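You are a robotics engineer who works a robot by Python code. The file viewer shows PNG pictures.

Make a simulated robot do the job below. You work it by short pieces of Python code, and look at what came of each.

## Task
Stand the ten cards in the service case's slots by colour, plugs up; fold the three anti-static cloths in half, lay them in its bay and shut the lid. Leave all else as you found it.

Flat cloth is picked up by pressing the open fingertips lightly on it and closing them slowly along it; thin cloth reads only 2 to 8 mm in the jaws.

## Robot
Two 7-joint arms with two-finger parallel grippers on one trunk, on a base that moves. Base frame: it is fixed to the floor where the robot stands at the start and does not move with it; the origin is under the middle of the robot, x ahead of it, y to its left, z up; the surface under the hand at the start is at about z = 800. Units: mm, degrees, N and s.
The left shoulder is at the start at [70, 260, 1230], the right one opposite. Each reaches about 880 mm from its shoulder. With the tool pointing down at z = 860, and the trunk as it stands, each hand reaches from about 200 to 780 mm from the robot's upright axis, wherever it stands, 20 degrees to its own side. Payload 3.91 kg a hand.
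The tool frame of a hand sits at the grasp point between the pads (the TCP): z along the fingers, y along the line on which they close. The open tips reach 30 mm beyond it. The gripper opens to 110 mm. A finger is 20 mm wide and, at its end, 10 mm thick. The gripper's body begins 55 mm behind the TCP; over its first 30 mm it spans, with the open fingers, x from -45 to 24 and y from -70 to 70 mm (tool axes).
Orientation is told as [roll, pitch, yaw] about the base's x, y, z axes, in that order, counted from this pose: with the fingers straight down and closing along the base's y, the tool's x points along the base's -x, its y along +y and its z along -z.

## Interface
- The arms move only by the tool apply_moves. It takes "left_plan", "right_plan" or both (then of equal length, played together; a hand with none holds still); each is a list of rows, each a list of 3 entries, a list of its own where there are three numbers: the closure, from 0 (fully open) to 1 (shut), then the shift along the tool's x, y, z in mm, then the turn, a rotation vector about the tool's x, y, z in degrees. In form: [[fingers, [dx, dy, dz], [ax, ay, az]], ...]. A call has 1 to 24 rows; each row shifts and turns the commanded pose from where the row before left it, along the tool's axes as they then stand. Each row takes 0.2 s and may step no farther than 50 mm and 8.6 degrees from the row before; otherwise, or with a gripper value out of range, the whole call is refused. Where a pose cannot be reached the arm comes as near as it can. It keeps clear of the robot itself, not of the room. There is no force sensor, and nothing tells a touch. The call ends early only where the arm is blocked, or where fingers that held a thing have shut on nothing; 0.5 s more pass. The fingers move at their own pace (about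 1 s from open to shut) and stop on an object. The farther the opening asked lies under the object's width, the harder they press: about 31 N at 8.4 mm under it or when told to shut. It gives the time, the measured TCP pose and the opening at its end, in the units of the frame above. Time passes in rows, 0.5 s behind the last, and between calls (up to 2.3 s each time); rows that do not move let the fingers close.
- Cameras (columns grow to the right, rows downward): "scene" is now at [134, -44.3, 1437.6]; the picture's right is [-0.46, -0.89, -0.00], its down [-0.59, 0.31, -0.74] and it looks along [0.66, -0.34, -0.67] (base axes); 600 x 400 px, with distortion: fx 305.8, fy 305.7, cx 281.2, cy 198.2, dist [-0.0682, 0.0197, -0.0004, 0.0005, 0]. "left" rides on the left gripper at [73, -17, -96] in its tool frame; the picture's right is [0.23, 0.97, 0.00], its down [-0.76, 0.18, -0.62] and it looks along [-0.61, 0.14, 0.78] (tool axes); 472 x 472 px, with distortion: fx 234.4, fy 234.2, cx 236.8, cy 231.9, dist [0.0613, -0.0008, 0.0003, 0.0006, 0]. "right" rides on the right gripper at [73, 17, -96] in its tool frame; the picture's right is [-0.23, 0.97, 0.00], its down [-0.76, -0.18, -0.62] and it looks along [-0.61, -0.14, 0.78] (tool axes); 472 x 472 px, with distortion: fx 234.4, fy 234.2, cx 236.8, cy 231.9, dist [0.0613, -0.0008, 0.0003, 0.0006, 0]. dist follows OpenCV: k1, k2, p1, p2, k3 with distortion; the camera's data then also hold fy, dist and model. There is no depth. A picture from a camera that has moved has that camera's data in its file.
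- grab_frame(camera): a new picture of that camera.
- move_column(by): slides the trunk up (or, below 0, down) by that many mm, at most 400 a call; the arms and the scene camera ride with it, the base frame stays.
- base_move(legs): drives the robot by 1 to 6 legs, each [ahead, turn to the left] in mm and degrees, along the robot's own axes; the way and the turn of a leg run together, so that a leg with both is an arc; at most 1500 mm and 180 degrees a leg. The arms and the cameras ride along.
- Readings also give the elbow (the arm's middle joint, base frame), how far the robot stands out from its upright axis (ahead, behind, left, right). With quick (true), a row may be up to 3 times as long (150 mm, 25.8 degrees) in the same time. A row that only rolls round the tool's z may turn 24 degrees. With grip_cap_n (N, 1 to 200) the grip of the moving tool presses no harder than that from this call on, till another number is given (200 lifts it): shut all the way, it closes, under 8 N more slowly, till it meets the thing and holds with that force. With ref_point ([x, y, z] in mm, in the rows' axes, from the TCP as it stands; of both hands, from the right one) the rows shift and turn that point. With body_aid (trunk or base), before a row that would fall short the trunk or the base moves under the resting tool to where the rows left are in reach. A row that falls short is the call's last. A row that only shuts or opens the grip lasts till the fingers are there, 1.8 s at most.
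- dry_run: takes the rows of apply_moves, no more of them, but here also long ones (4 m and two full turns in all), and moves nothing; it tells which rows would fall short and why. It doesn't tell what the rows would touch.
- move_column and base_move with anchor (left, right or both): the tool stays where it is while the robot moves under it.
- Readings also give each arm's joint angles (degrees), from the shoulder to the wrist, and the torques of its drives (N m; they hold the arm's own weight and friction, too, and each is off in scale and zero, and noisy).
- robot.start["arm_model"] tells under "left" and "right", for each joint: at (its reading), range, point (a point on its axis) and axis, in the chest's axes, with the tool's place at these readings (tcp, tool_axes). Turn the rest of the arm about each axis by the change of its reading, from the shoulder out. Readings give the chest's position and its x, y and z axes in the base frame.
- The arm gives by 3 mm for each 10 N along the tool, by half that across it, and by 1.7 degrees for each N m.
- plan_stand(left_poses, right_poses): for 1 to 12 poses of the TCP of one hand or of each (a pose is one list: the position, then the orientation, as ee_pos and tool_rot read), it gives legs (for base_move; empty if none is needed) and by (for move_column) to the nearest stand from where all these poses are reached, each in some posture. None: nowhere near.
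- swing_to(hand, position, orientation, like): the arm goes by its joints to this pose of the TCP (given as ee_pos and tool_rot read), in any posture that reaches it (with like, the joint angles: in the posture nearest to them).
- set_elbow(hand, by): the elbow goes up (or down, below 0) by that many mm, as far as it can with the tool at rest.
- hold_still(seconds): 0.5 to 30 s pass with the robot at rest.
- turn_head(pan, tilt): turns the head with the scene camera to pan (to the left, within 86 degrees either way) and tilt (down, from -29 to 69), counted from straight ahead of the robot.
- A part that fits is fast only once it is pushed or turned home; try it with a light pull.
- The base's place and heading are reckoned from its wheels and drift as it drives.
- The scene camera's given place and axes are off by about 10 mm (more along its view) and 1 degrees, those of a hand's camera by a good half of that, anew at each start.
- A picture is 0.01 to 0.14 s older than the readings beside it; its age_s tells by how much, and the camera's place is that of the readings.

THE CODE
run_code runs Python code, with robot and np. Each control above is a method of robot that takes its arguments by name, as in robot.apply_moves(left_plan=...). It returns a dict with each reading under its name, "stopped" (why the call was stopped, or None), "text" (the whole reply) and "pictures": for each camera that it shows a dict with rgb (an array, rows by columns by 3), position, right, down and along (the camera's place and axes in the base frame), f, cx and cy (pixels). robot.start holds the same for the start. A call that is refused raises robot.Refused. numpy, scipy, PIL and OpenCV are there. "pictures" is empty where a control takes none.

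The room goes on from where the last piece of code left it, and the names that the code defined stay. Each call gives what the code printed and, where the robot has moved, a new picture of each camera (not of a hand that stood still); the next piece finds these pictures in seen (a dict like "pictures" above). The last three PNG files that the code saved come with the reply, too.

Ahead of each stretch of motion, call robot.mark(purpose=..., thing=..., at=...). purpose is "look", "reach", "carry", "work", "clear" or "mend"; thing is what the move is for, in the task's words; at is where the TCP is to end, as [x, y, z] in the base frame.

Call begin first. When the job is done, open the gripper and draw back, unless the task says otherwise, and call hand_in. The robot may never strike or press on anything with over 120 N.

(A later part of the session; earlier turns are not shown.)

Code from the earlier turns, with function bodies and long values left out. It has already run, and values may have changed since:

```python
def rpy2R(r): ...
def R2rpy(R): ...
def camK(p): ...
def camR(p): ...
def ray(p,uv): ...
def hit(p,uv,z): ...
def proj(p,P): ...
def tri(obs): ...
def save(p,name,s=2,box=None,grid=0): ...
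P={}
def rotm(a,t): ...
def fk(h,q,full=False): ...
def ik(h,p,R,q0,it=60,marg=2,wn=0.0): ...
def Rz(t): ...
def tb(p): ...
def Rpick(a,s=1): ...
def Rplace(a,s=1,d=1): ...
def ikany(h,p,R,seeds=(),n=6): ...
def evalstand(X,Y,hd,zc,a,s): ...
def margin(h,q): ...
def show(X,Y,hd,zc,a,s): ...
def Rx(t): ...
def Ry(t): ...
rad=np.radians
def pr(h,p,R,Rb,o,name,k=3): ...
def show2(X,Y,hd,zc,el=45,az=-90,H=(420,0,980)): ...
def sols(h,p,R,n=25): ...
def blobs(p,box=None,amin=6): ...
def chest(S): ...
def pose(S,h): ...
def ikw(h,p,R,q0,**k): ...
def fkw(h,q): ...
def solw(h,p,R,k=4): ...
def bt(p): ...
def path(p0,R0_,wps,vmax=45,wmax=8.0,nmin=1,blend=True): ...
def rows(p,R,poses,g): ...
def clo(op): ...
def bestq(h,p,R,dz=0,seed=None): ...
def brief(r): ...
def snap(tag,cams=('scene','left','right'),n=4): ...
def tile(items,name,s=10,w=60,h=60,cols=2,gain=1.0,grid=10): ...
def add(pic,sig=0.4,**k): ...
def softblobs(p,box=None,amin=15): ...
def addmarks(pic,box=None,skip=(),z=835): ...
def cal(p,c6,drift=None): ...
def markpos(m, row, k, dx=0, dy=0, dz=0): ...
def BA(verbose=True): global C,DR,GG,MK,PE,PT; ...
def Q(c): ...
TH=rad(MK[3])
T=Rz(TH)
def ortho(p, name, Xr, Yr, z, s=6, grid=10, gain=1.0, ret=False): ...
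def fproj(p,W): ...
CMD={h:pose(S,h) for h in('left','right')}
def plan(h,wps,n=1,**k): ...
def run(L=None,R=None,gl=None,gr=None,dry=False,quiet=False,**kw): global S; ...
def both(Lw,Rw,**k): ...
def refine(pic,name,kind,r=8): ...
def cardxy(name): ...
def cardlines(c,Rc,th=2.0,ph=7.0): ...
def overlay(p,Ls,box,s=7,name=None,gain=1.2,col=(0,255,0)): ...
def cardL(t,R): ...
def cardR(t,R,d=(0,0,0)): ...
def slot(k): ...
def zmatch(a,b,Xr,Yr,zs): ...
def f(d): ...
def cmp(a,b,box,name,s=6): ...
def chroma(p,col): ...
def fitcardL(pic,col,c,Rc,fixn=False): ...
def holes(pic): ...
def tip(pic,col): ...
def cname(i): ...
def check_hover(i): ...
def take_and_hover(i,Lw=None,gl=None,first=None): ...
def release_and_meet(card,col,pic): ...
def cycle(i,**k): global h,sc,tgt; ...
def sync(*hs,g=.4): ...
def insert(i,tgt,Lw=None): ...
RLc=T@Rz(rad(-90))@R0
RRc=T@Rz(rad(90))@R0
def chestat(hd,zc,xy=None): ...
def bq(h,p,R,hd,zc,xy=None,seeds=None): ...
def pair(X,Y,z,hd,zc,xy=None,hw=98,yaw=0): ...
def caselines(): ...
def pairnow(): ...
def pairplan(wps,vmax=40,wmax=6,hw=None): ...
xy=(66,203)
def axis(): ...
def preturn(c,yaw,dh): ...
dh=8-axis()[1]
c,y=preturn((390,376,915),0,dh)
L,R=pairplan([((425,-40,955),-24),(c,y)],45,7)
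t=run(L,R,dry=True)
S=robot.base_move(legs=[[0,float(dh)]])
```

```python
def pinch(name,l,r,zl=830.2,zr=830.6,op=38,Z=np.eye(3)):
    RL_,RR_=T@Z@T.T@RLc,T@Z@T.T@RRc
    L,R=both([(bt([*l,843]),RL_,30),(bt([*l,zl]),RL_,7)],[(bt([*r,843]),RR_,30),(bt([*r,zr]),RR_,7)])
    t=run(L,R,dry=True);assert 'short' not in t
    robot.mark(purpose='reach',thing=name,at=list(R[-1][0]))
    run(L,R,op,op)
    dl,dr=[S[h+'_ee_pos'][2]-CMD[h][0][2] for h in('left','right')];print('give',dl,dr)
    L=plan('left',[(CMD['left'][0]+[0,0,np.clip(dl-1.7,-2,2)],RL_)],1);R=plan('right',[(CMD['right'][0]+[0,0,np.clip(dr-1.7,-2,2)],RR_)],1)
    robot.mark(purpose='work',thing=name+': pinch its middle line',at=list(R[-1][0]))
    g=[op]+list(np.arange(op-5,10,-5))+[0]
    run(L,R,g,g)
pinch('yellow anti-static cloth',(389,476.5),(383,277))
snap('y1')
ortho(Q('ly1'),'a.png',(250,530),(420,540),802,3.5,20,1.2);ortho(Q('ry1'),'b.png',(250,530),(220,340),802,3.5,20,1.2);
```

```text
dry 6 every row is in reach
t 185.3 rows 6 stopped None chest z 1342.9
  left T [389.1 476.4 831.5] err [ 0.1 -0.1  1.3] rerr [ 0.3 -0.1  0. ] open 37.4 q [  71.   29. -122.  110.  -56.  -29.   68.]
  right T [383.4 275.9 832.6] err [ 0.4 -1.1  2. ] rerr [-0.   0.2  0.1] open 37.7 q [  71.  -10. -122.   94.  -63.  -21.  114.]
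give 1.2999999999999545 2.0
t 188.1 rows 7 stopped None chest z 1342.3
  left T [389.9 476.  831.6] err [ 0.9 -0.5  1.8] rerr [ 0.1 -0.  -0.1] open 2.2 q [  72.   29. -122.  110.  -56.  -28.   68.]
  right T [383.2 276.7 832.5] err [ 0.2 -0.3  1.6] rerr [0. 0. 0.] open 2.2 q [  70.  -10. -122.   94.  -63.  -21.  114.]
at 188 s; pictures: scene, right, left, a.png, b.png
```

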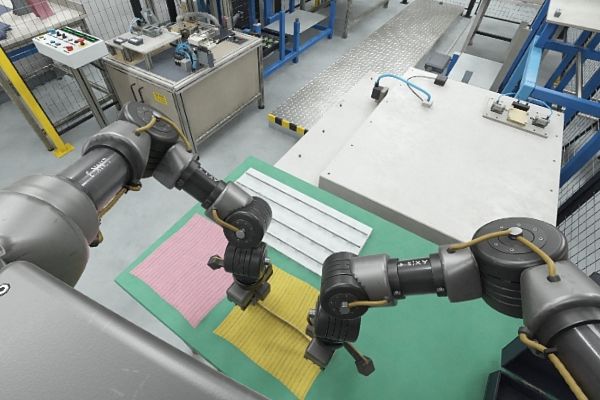

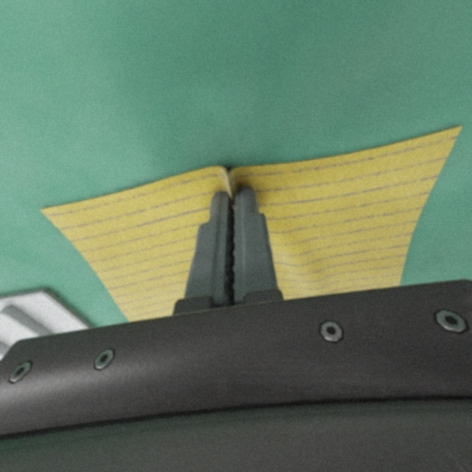

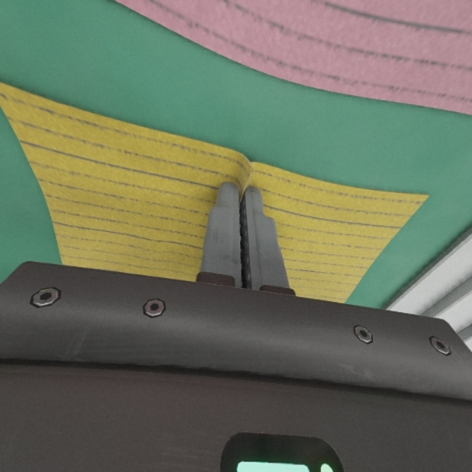

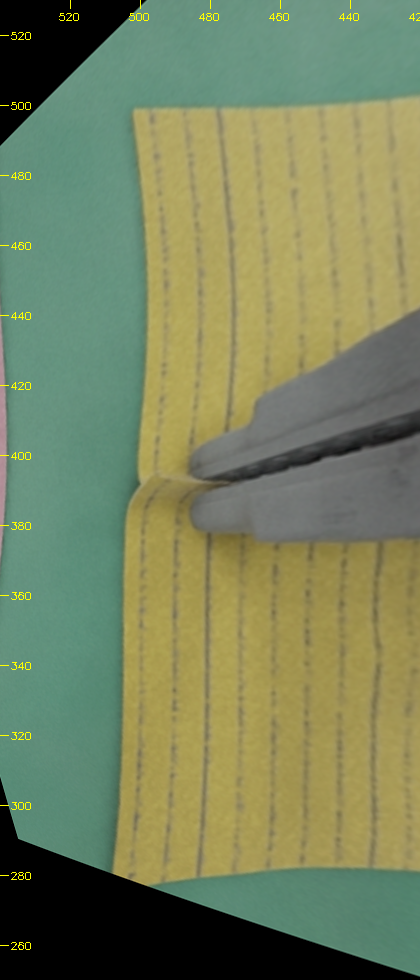

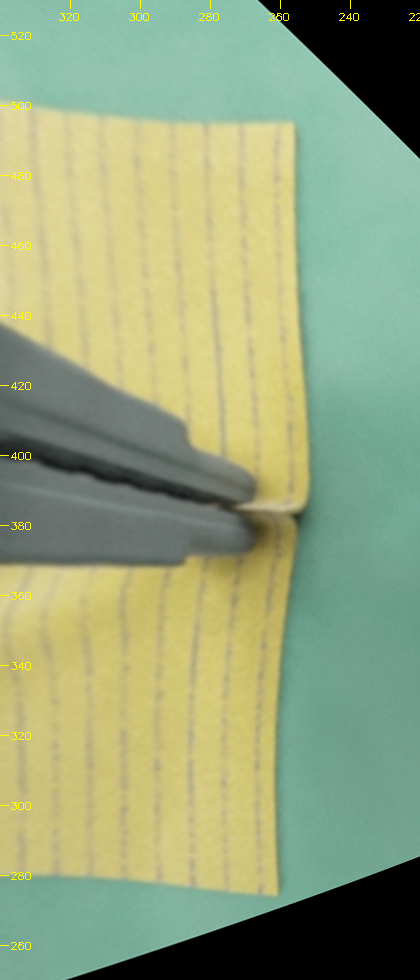

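```python
def lift(name,c2,y2):
    sync();c,y,hw=pairnow()
    CMD['left']=(CMD['left'][0]-[0,0,1.7],CMD['left'][1]);CMD['right']=(CMD['right'][0]-[0,0,1.7],CMD['right'][1])
    L,R=pairplan([((c[0],c[1],870),y*.5,15),((c[0],c[1],945),0,25),(c2,y2,25)])
    t=run(L,R,dry=True);assert 'short' not in t
    robot.mark(purpose='work',thing=name+': lift it so that it folds in half',at=list(R[-1][0]))
    run(L,R);assert 1<S['left_opening']<8 and 1<S['right_opening']<8
lift('yellow anti-static cloth',(415,360,1000),4);snap('y2')
dh=-35-axis()[1]
c,y,_=pairnow();a,_=axis();print('after turn',a+(Rz(rad(dh))@np.r_[c[:2]-a,0])[:2])
robot.mark(purpose='carry',thing='folded yellow cloth, to the bay',at=list(bt([365,0,1000])))
S=robot.base_move(legs=[[0,float(dh)]]);brief(S);print(axis());sync(g=1);snap('y3')
overlay(Q('sy3'),caselines(),(200,200,560,400),3,'a.png');
```

```text
dry 10 every row is in reach
t 190.6 rows 10 stopped None chest z 1342.5
  left T [ 407.5  459.6 1000.4] err [-0.5  0.2  0.4] rerr [-0.2 -0.  -0.2] open 2.2 q [  94.   28. -115.  130.  -69.  -12.   94.]
  right T [ 421.9  260.3 1000.4] err [-0.1 -0.3  0.4] rerr [ 0.  -0.1 -0.1] open 2.2 q [  92.   -4. -110.  114.  -71.   -6.  123.]
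after turn [425.7  71.8]
t 193.8 stopped None chest [94.6, 189.0, 1342.5]
left T [ 491.7  151.1 1000.2] rot [0.0, -0.2, -138.0] open 2.2 q [  94.   28. -115.  130.  -69.  -12.   94.]
right T [ 363.9   -2.5 1000.6] rot [-0.1, 0.0, 41.7] open 2.2 q [  92.   -4. -110.  114.  -71.   -6.  123.]
(array([ 66.7, 201.8]), np.float64(-34.272367389678436))
at 194 s; pictures: scene, right, left, a.png
```

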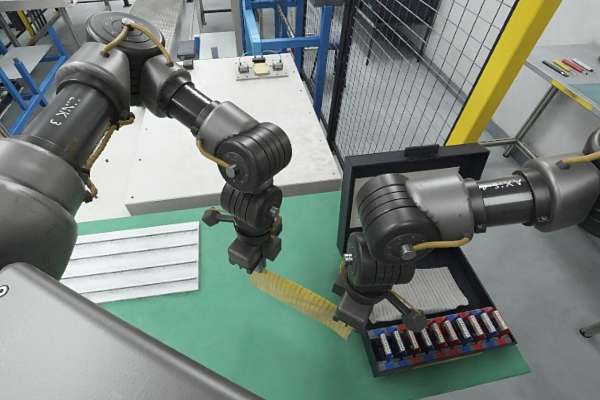

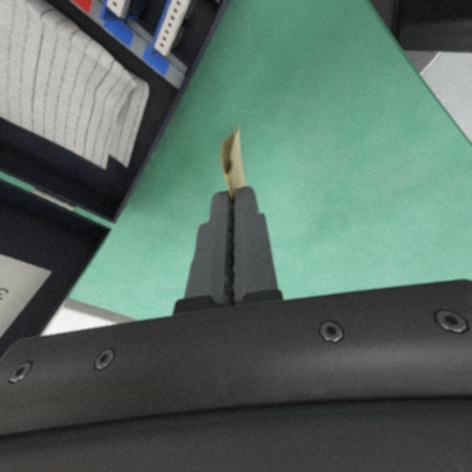

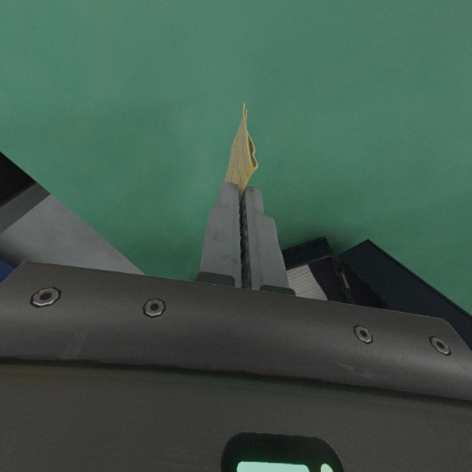

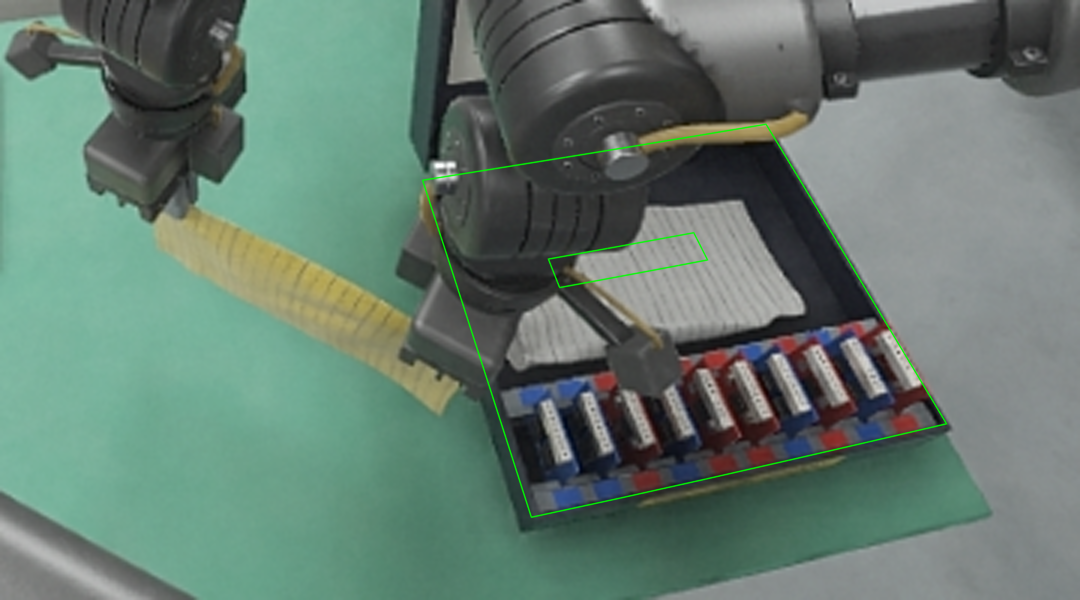

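```python
L,R=pairplan([((455,-60,1000),-18),((490,-170,1000),-4),((526,-226,988),0,30)])
t=run(L,R,dry=True);assert 'short' not in t
robot.mark(purpose='carry',thing='folded yellow cloth, to the bay',at=list(R[-1][0]))
run(L,R);snap('y4');sync()
L,R=pairplan([((526,-226,970),0,12),((522,-226,950),0,14),((478,-226,908),0,18),((438,-226,871),0,18),((408,-226,851),0,16)])
t=run(L,R,dry=True)
print(tb(hit(Q('ly4'),[(245,102)],848)),tb(hit(Q('ry4'),[(238,127)],848)))
```

```text
dry 10 every row is in reach
t 197.1 rows 10 stopped None chest z 1337.9
  left T [ 526.1 -125.5  988.5] err [0.1 0.6 0.5] rerr [ 0.   0.1 -0.1] open 2.2 q [  90.   -8. -113.   63.  -69.   11.  107.]
  right T [ 526.4 -325.8  988.3] err [0.4 0.1 0.3] rerr [ 0.   0.2 -0.3] open 2.2 q [  91.    1. -131.   41.  -61.   31.   14.]
dry 13 every row is in reach
[[527.1 -93.8 848. ]] [[ 521.3 -337.9  848. ]]
at 198 s; pictures: scene, right, left
```

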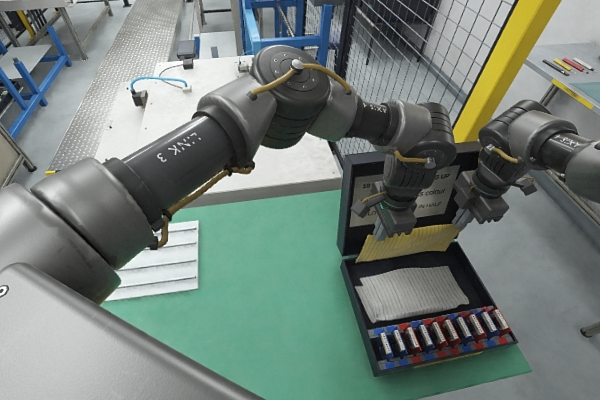

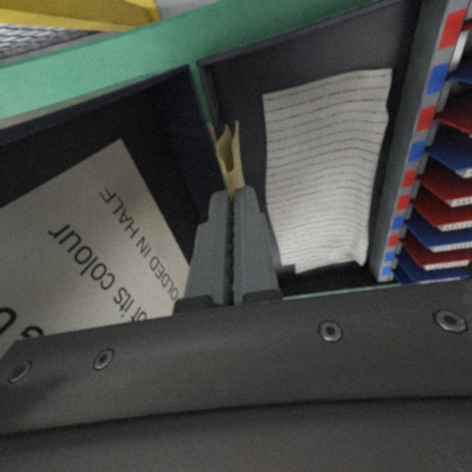

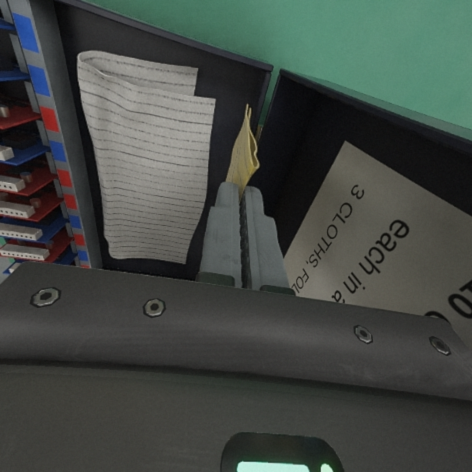

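```python
L,R=pairplan([((523,-226,970),0,12),((520,-226,950),0,14),((476,-226,908),0,18),((436,-226,871),0,18),((406,-226,851),0,16)])
robot.mark(purpose='carry',thing='folded yellow cloth: lay it in the bay',at=list(R[-1][0]))
run(L,R);snap('y5')
```

```text
t 201.0 rows 13 stopped None chest z 1338.8
  left T [ 406.1 -126.   850.3] err [ 0.1 -0.2 -0.7] rerr [0.1 0.1 0. ] open 2.2 q [  74.  -18. -118.   59.  -62.   -2.  114.]
  right T [ 406.  -326.2  850.4] err [ 0.  -0.  -0.6] rerr [-0.1 -0.1 -0.2] open 2.2 q [  79.   20. -122.   67.  -53.    4.   17.]
at 201 s; pictures: scene, right, left
```

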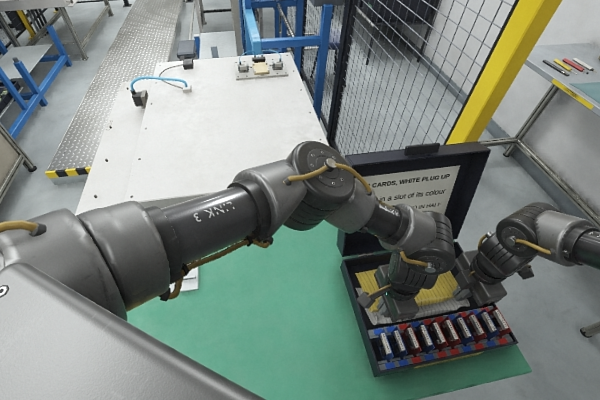

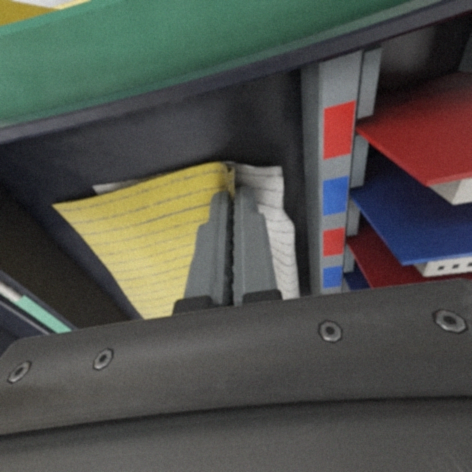

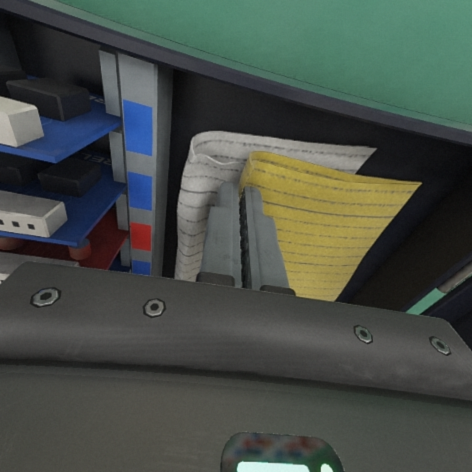

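```python
robot.mark(purpose='clear',thing='folded yellow cloth',at=list(CMD['right'][0]))
run(None,None,[22],[22],quiet=True);sync()
L,R=pairplan([((408,-226,885),0,20),((412,-215,935),-3,30),((420,-170,958),-11)])
t=run(L,R,dry=True);assert 'short' not in t
g=[22]*4+[38]
run(L,R,g,g);snap('y6')
save(P['ly5'],'c.png',5,(175,115,430,230),10)
ortho(Q('ry6'),'a.png',(350,560),(-400,-50),814,3.5,20,1.2);save(P['ly6'],'b.png',6,(150,100,340,280),10)
```

```text
dry 6 every row is in reach
t 203.4 rows 6 stopped None chest z 1336.9
  left T [438.8 -71.1 958.5] err [-0.3  0.6  0.5] rerr [-0.2  0.1  0.1] open 38.1 q [  87.   -4. -110.   88.  -69.   -2.  116.]
  right T [ 400.3 -268.4  958.9] err [-0.6 -0.2  0.9] rerr [-0.2 -0.2  0.3] open 38.5 q [  90.   23. -114.   90.  -66.   -1.   44.]
at 203 s; pictures: scene, right, left, c.png, a.png, b.png
```

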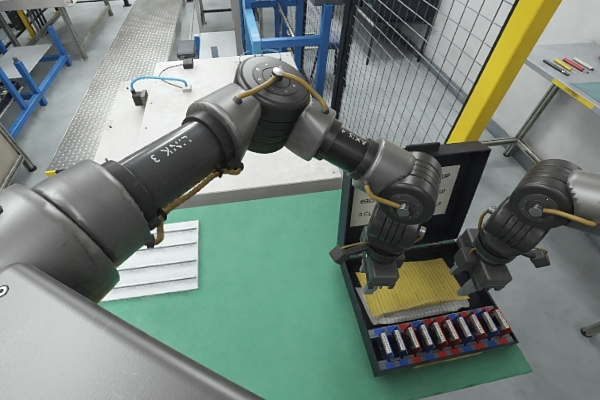

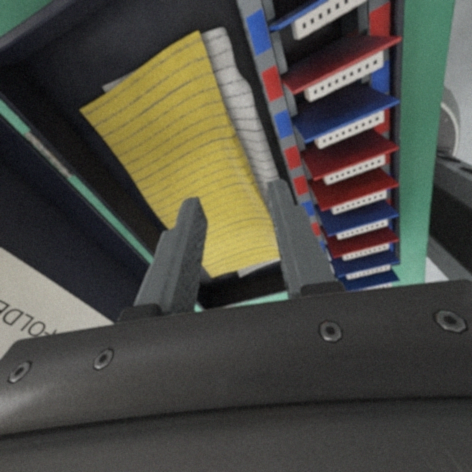

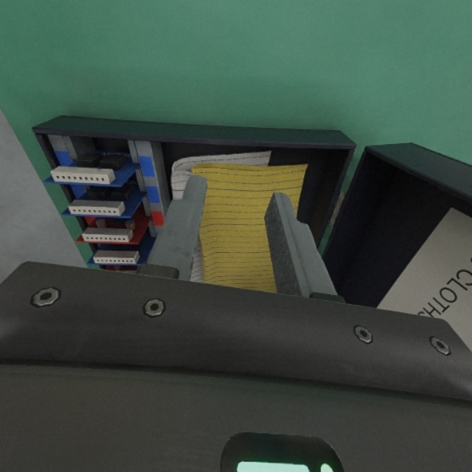

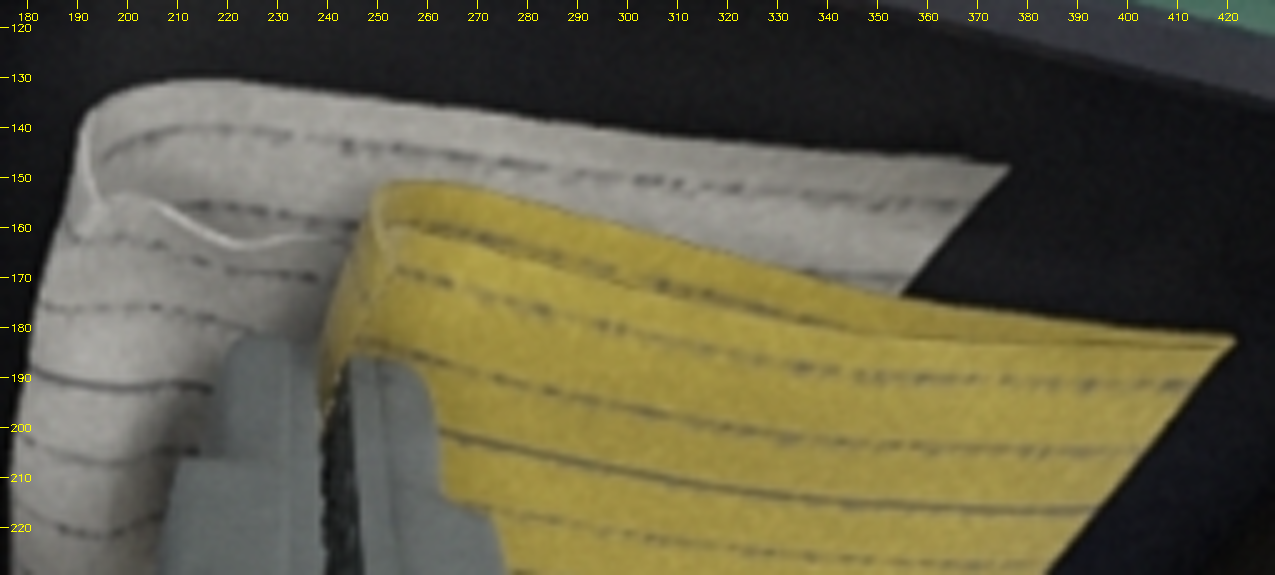

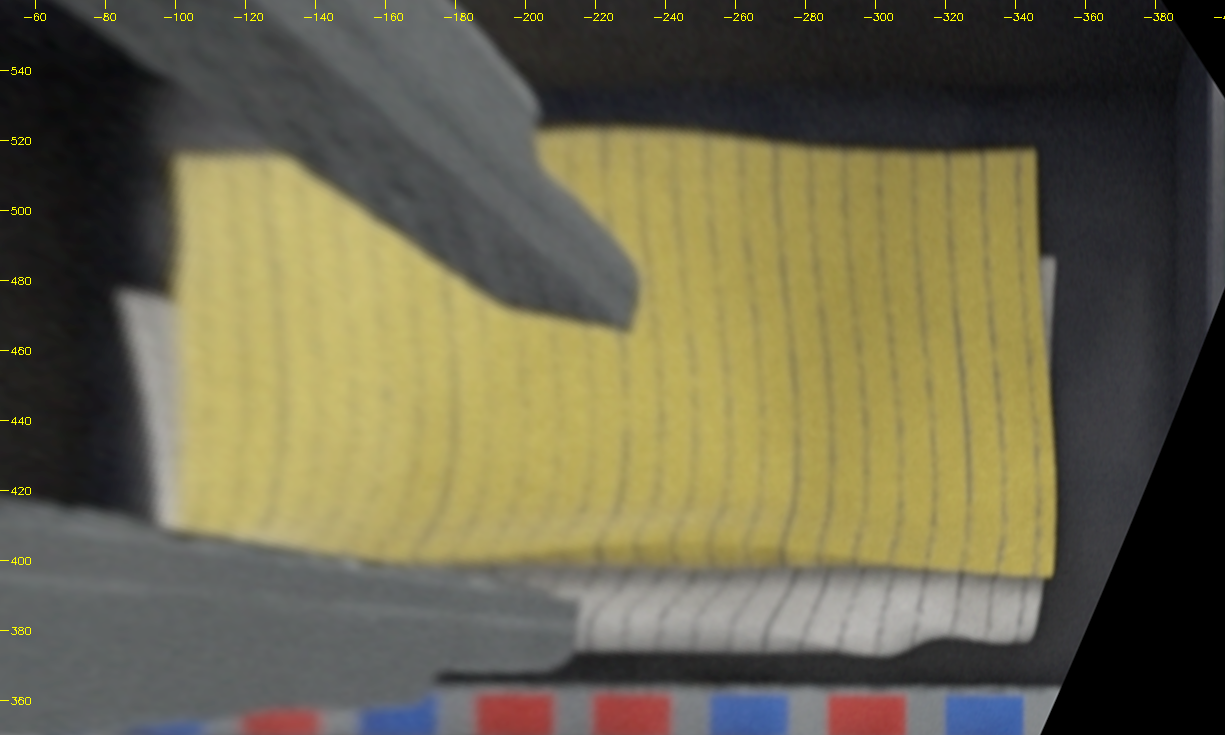

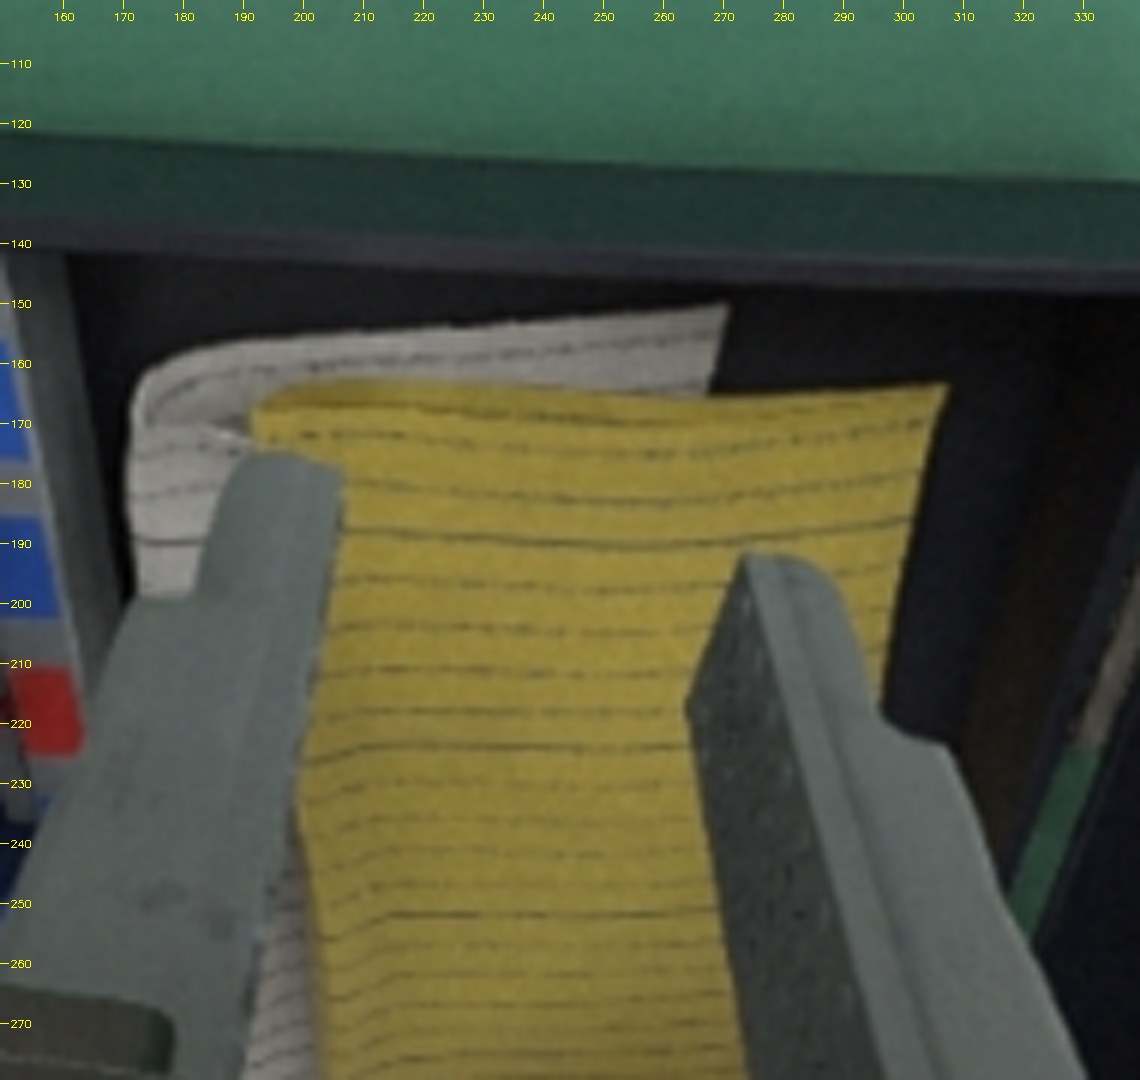

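```python
sync()
L,R=pairplan([((435,-50,955),-25),((495,60,935),-55)],45,7)
t=run(L,R,dry=True);assert 'short' not in t
robot.mark(purpose='reach',thing='pink anti-static cloth',at=list(bt([388,566,905])))
run(L,R)
dh=44-axis()[1]
S=robot.base_move(legs=[[0,float(dh)]]);brief(S);print(axis());sync(g=1)
L,R=pairplan([((388,667,900),0)],45,7)
t=run(L,R,dry=True);assert 'short' not in t
run(L,R);snap('p0')
ortho(Q('lp0'),'a.png',(240,540),(680,840),802,3.5,20);ortho(Q('rp0'),'b.png',(240,540),(500,660),802,3.5,20);
```

```text
dry 8 every row is in reach
t 205.9 rows 8 stopped None chest z 1338.0
  left T [578.2 117.4 934.7] err [ 0.8 -0.3 -0.3] rerr [ 0.1 -0.1 -0.1] open 38.1 q [  90.   28. -122.  106.  -59.   -8.   56.]
  right T [413.1   3.4 935.3] err [0.4 1.1 0.3] rerr [ 0.1 -0.   0.2] open 38.5 q [  84.   -8. -112.   96.  -69.   -8.  124.]
t 209.7 stopped None chest [95.5, 189.1, 1337.9]
left T [252.8 683.9 935.1] rot [0.0, 0.1, -74.7] open 38.1 q [  90.   28. -122.  106.  -59.   -8.   56.]
right T [331.6 499.5 935.2] rot [0.1, -0.1, 105.5] open 38.5 q [  84.   -8. -112.   96.  -69.   -8.  123.]
(array([ 68.2, 199. ]), np.float64(43.92763261032156))
dry 5 every row is in reach
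t 211.4 rows 5 stopped None chest z 1338.8
  left T [388.  767.1 900.1] err [-0.  -0.2  0.1] rerr [0. 0. 0.] open 38.1 q [  85.    8. -126.   56.  -55.   15.   10.]
  right T [387.4 566.5 900.3] err [-0.6 -0.2  0.3] rerr [-0.1  0.2  0. ] open 38.5 q [  79.  -10. -112.   70.  -67.   -3.  125.]
at 211 s; pictures: scene, right, left, a.png, b.png
```

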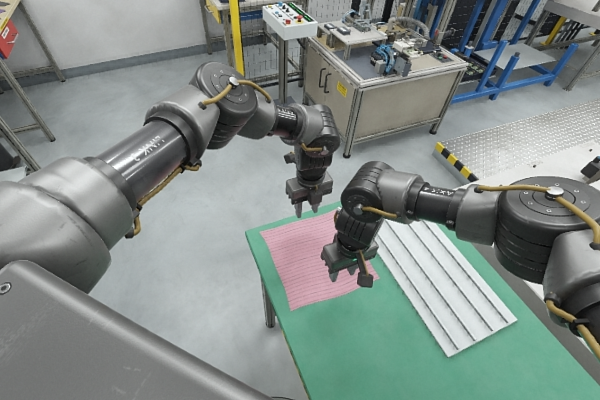

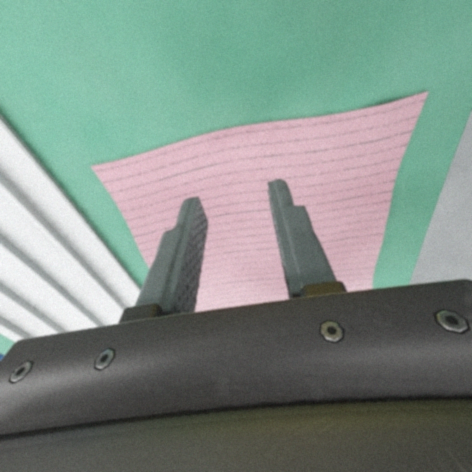

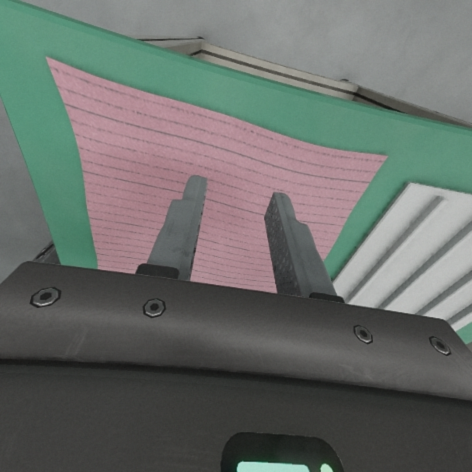

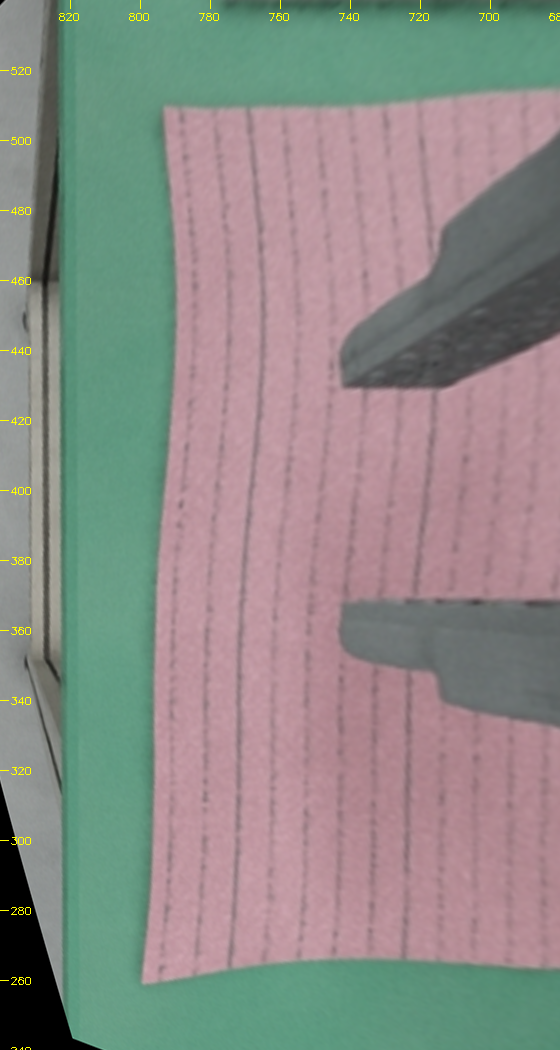

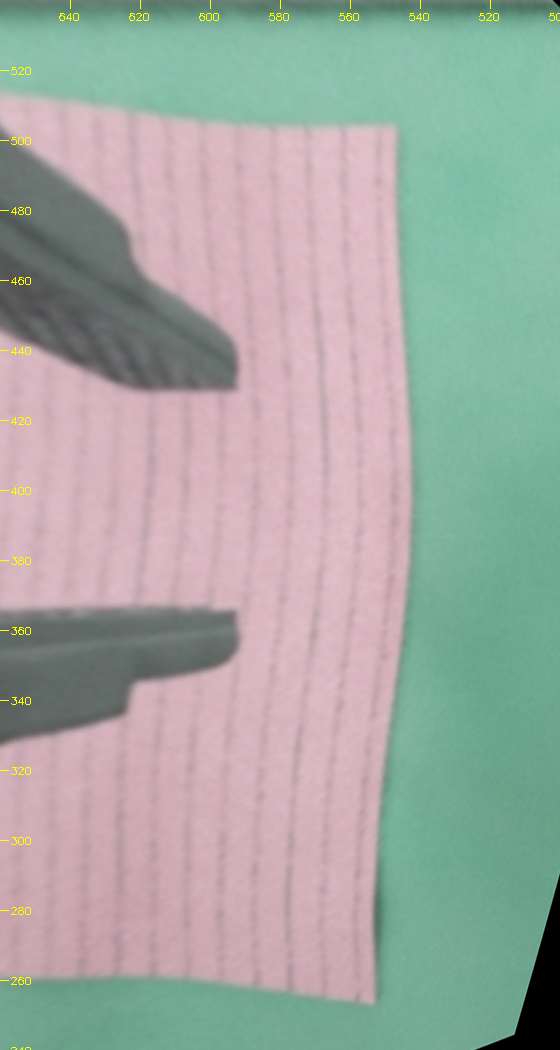

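```python
sync()
pinch('pink anti-static cloth',(387.7,768),(380.6,568))
snap('p1')
ortho(Q('lp1'),'a.png',(250,530),(710,830),802,3.5,20,1.2);ortho(Q('rp1'),'b.png',(250,530),(510,630),802,3.5,20,1.2);
```

```text
dry 5 every row is in reach
t 212.9 rows 5 stopped None chest z 1338.0
  left T [387.2 767.7 831.7] err [-0.5 -0.3  1.5] rerr [0.1 0.  0. ] open 38.1 q [  75.    4. -128.   40.  -52.   17.    4.]
  right T [380.7 568.2 832.8] err [0.1 0.2 2.2] rerr [-0.  -0.3 -0.2] open 38.1 q [  72.  -14. -117.   58.  -62.   -4.  119.]
give 1.5 2.199999999999932
t 220.0 rows 7 stopped None chest z 1337.8
  left T [387.5 767.3 831.6] err [-0.2 -0.7  1.6] rerr [ 0.1 -0.1  0. ] open 2.2 q [  75.    4. -127.   41.  -52.   17.    4.]
  right T [380.9 568.1 832.9] err [0.3 0.1 1.8] rerr [ 0.3 -0.1  0. ] open 4.4 q [  72.  -13. -117.   58.  -62.   -4.  119.]
at 220 s; pictures: scene, right, left, a.png, b.png
```

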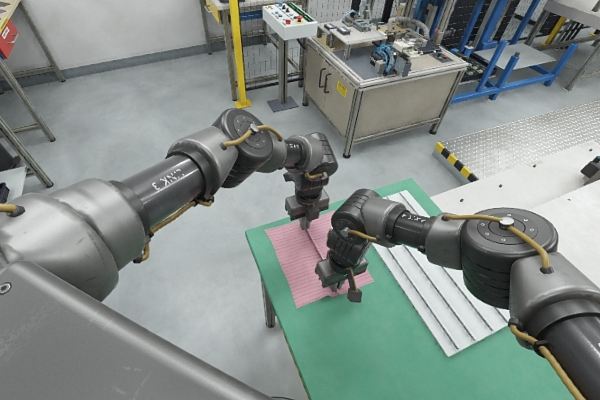

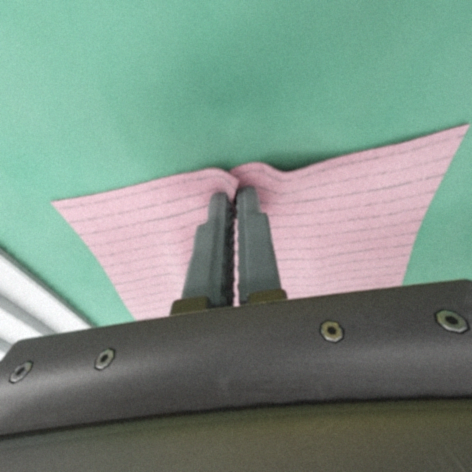

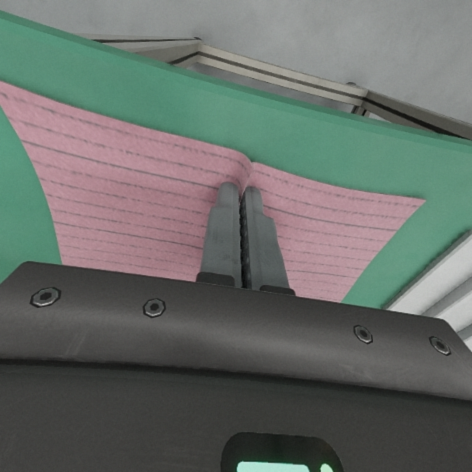

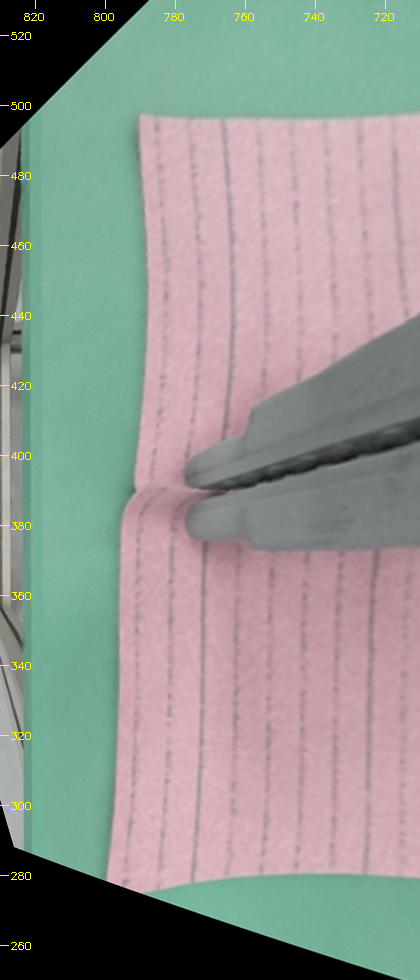

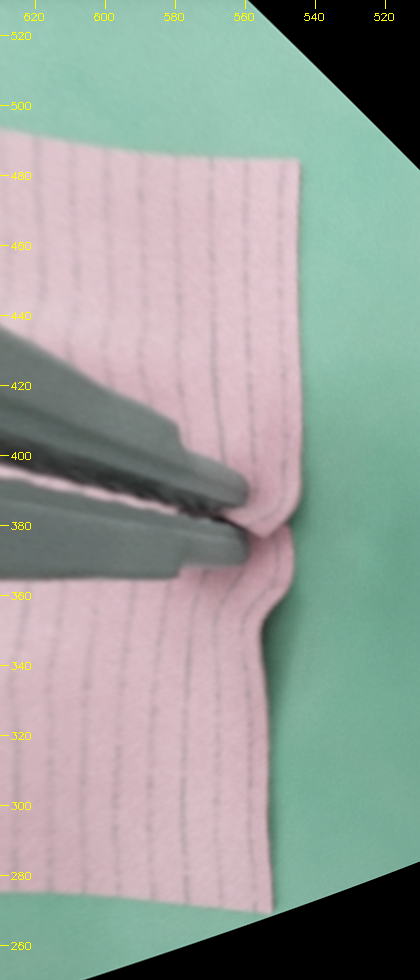

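```python
lift('pink anti-static cloth',(335,590,1000),24);snap('p2')
dh=-35-axis()[1]
c,y,_=pairnow();a,_=axis();print('after turn',a+(Rz(rad(dh))@np.r_[c[:2]-a,0])[:2])
robot.mark(purpose='carry',thing='folded pink cloth, to the bay',at=list(bt([420,-45,1000])))
S=robot.base_move(legs=[[0,float(dh)]]);brief(S);print(axis());sync(g=1);snap('p3')
overlay(Q('sp3'),caselines(),(200,200,560,400),3,'a.png');
```

```text
dry 11 every row is in reach
t 222.8 rows 11 stopped None chest z 1340.0
  left T [295.  682.2 999.9] err [ 0.6  1.1 -0.1] rerr [-0.   0.1 -0.2] open 2.2 q [  92.   26. -110.  103.  -71.   -2.   57.]
  right T [376.4 500.  999.7] err [ 0.8  1.  -0.3] rerr [-0.1  0.3 -0.4] open 2.2 q [  93.   -2. -110.  101.  -69.   -0.  122.]
after turn [503.2  12.2]
t 227.7 stopped None chest [95.2, 189.7, 1340.0]
left T [ 578.6   53.1 1000.1] rot [0.0, -0.2, -154.9] open 2.2 q [  92.   26. -109.  103.  -71.   -2.   57.]
right T [ 411.9  -55.6 1000.1] rot [-0.1, 0.2, 25.0] open 2.2 q [  93.   -2. -110.  101.  -70.   -1.  122.]
(array([ 67.7, 204.6]), np.float64(-36.87236738967844))
at 228 s; pictures: scene, right, left, a.png
```

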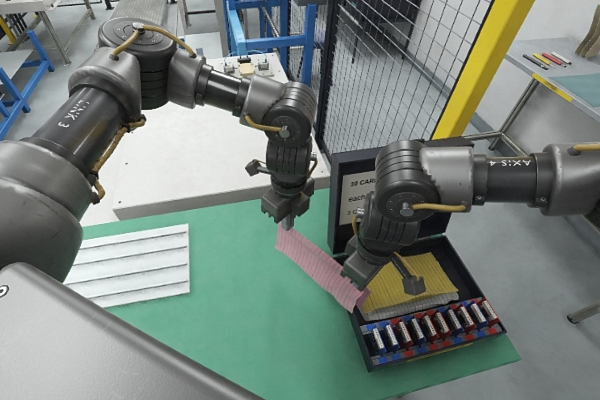

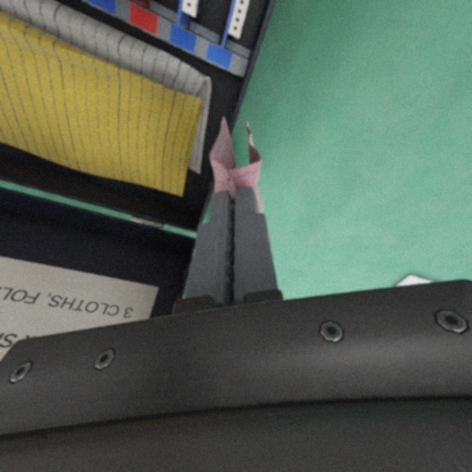

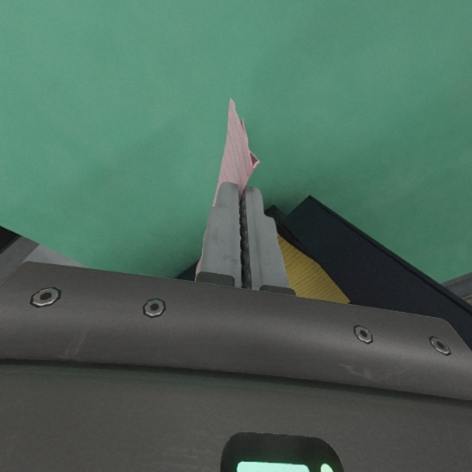

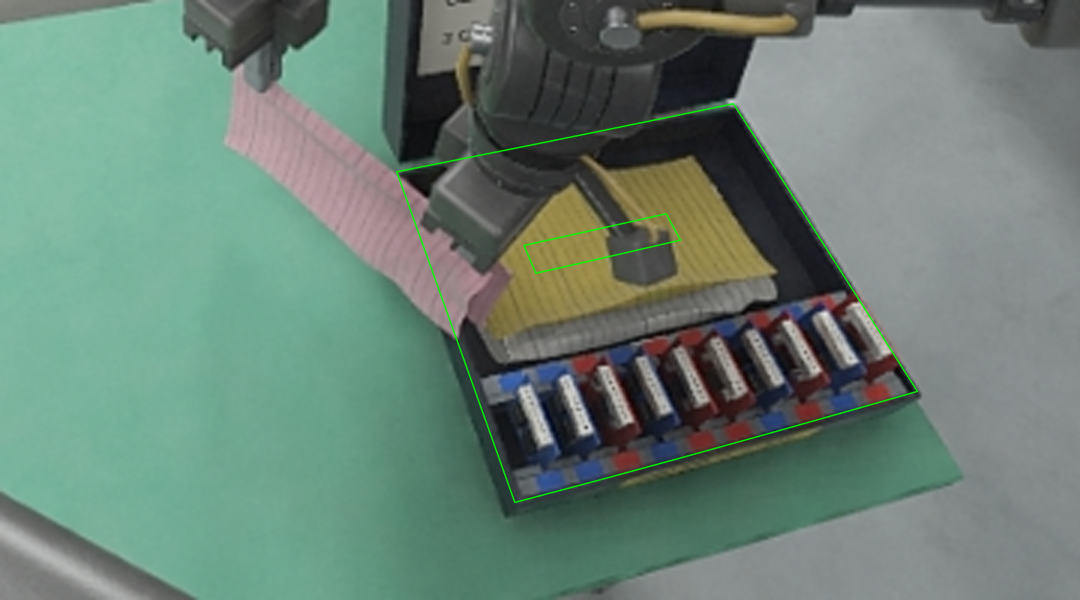

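```python
print(tb(tri([(Q('sp3'),(458.2,290.2)),(Q('ry6'),(200,30.5))])[0]),tb(tri([(Q('rp3'),(200,97)),(Q('ly6'),(191.5,166))])[0]))
L,R=pairplan([((470,-80,1002),-25),((490,-175,1000),-5),((526,-226,990),0,30)])
t=run(L,R,dry=True);assert 'short' not in t
robot.mark(purpose='carry',thing='folded pink cloth, to the bay',at=list(R[-1][0]))
run(L,R);snap('p4');sync()
L,R=pairplan([((525,-226,972),0,12),((522,-226,952),0,14),((480,-226,912),0,18),((442,-226,877),0,18),((411,-226,859),0,16)])
t=run(L,R,dry=True)
tile([(P['lp4'],(245,135)),(P['rp4'],(230,140))],'a.png',s=5,w=110,h=130,gain=1.3)
```

```text
[ 393.4 -348.8  825.6] [395.4 -98.9 821.9]
dry 12 every row is in reach
t 231.4 rows 12 stopped None chest z 1340.8
  left T [ 525.7 -127.2  990.8] err [-0.3 -0.7  0.8] rerr [0.2 0.1 0. ] open 2.2 q [  92.   -5. -115.   67.  -67.   12.  111.]
  right T [ 525.  -325.1  989.9] err [-1.   0.4 -0.1] rerr [-0.1  0.  -0.3] open 2.2 q [  89.   -5. -134.   31.  -63.   35.    9.]
dry 13 every row is in reach
at 232 s; pictures: scene, right, left, t.png, a.png
```

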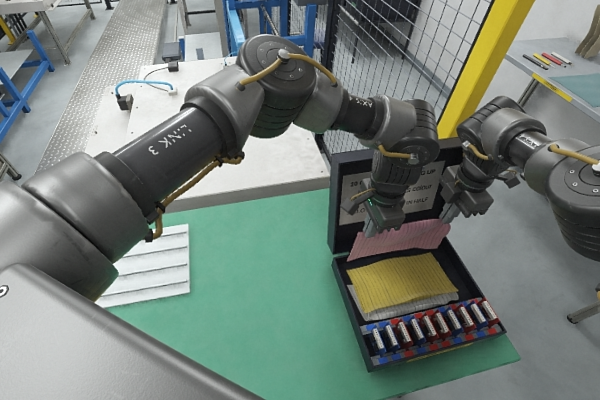

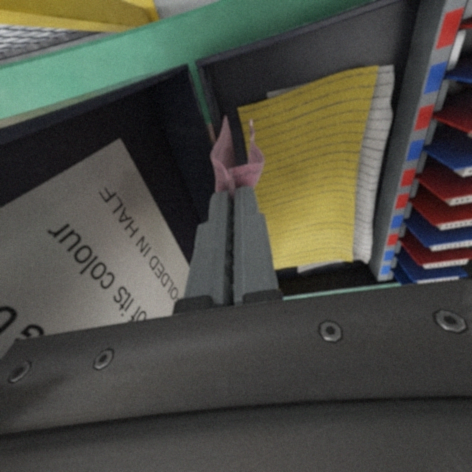

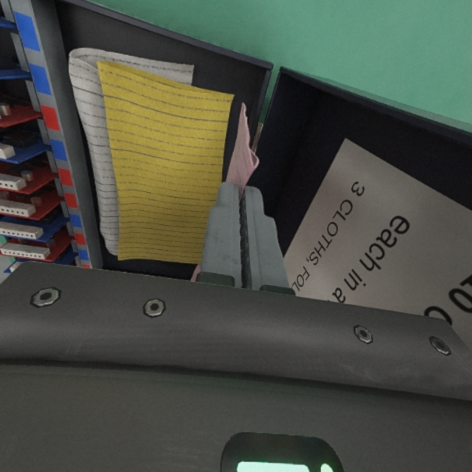

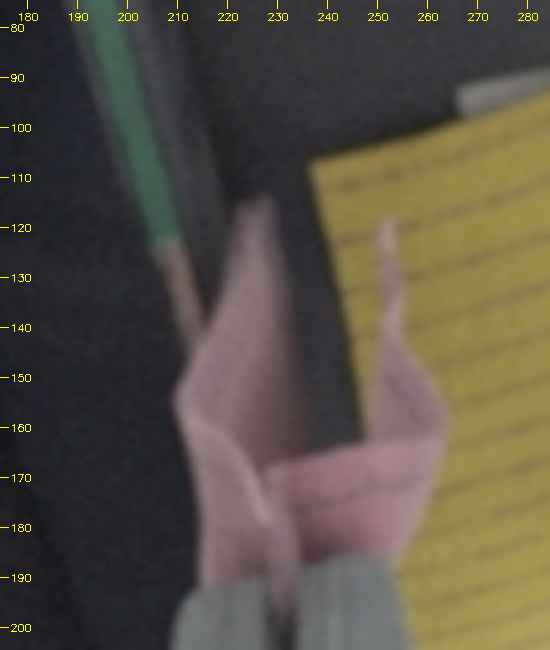

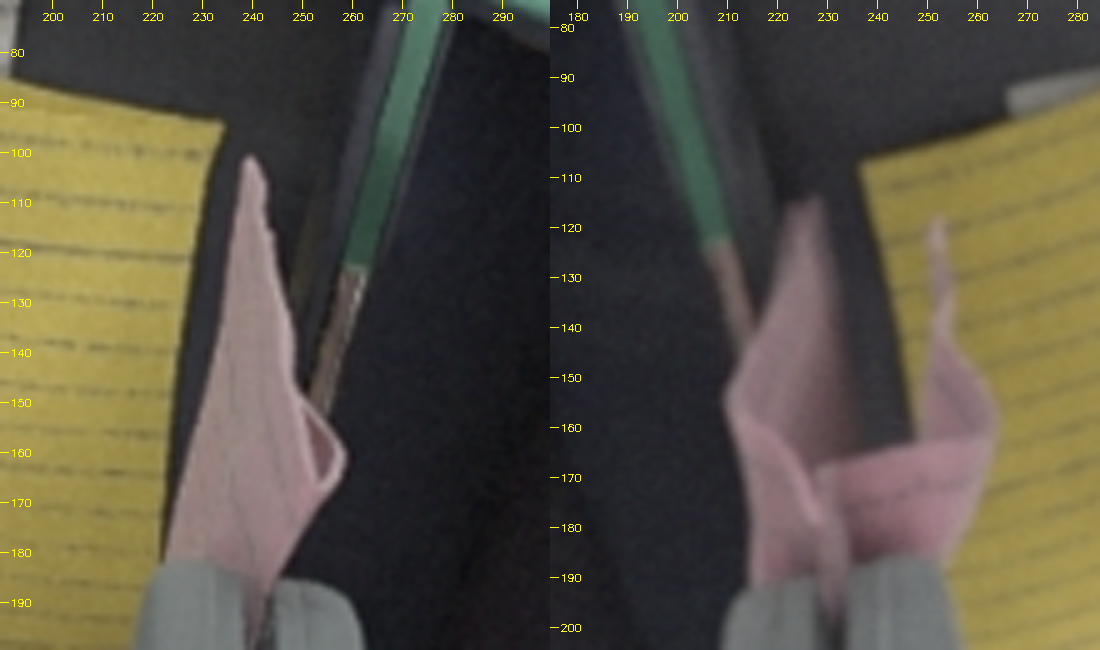

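```python
L,R=pairplan([((524,-226,974),0,12),((518,-226,956),0,14),((478,-226,915),0,18),((440,-226,880),0,18),((407,-226,860),0,16)])
t=run(L,R,dry=True);assert 'short' not in t
robot.mark(purpose='carry',thing='folded pink cloth: lay it in the bay',at=list(R[-1][0]))
run(L,R);snap('p5')
save(P['lp5'],'a.png',4,(160,110,450,310),10);save(P['rp5'],'b.png',4,(30,130,320,330),10)
```

```text
dry 13 every row is in reach
t 235.2 rows 13 stopped None chest z 1339.9
  left T [ 407.8 -127.   858.9] err [ 0.8  0.1 -1.1] rerr [-0.2  0.1 -0.1] open 2.2 q [  76.  -14. -120.   65.  -61.   -2.  119.]
  right T [ 407.2 -325.5  859.6] err [ 0.2 -0.6 -0.4] rerr [-0.1 -0.1  0.1] open 2.2 q [  80.   16. -122.   64.  -54.    5.   16.]
at 235 s; pictures: scene, right, left, a.png, b.png
```

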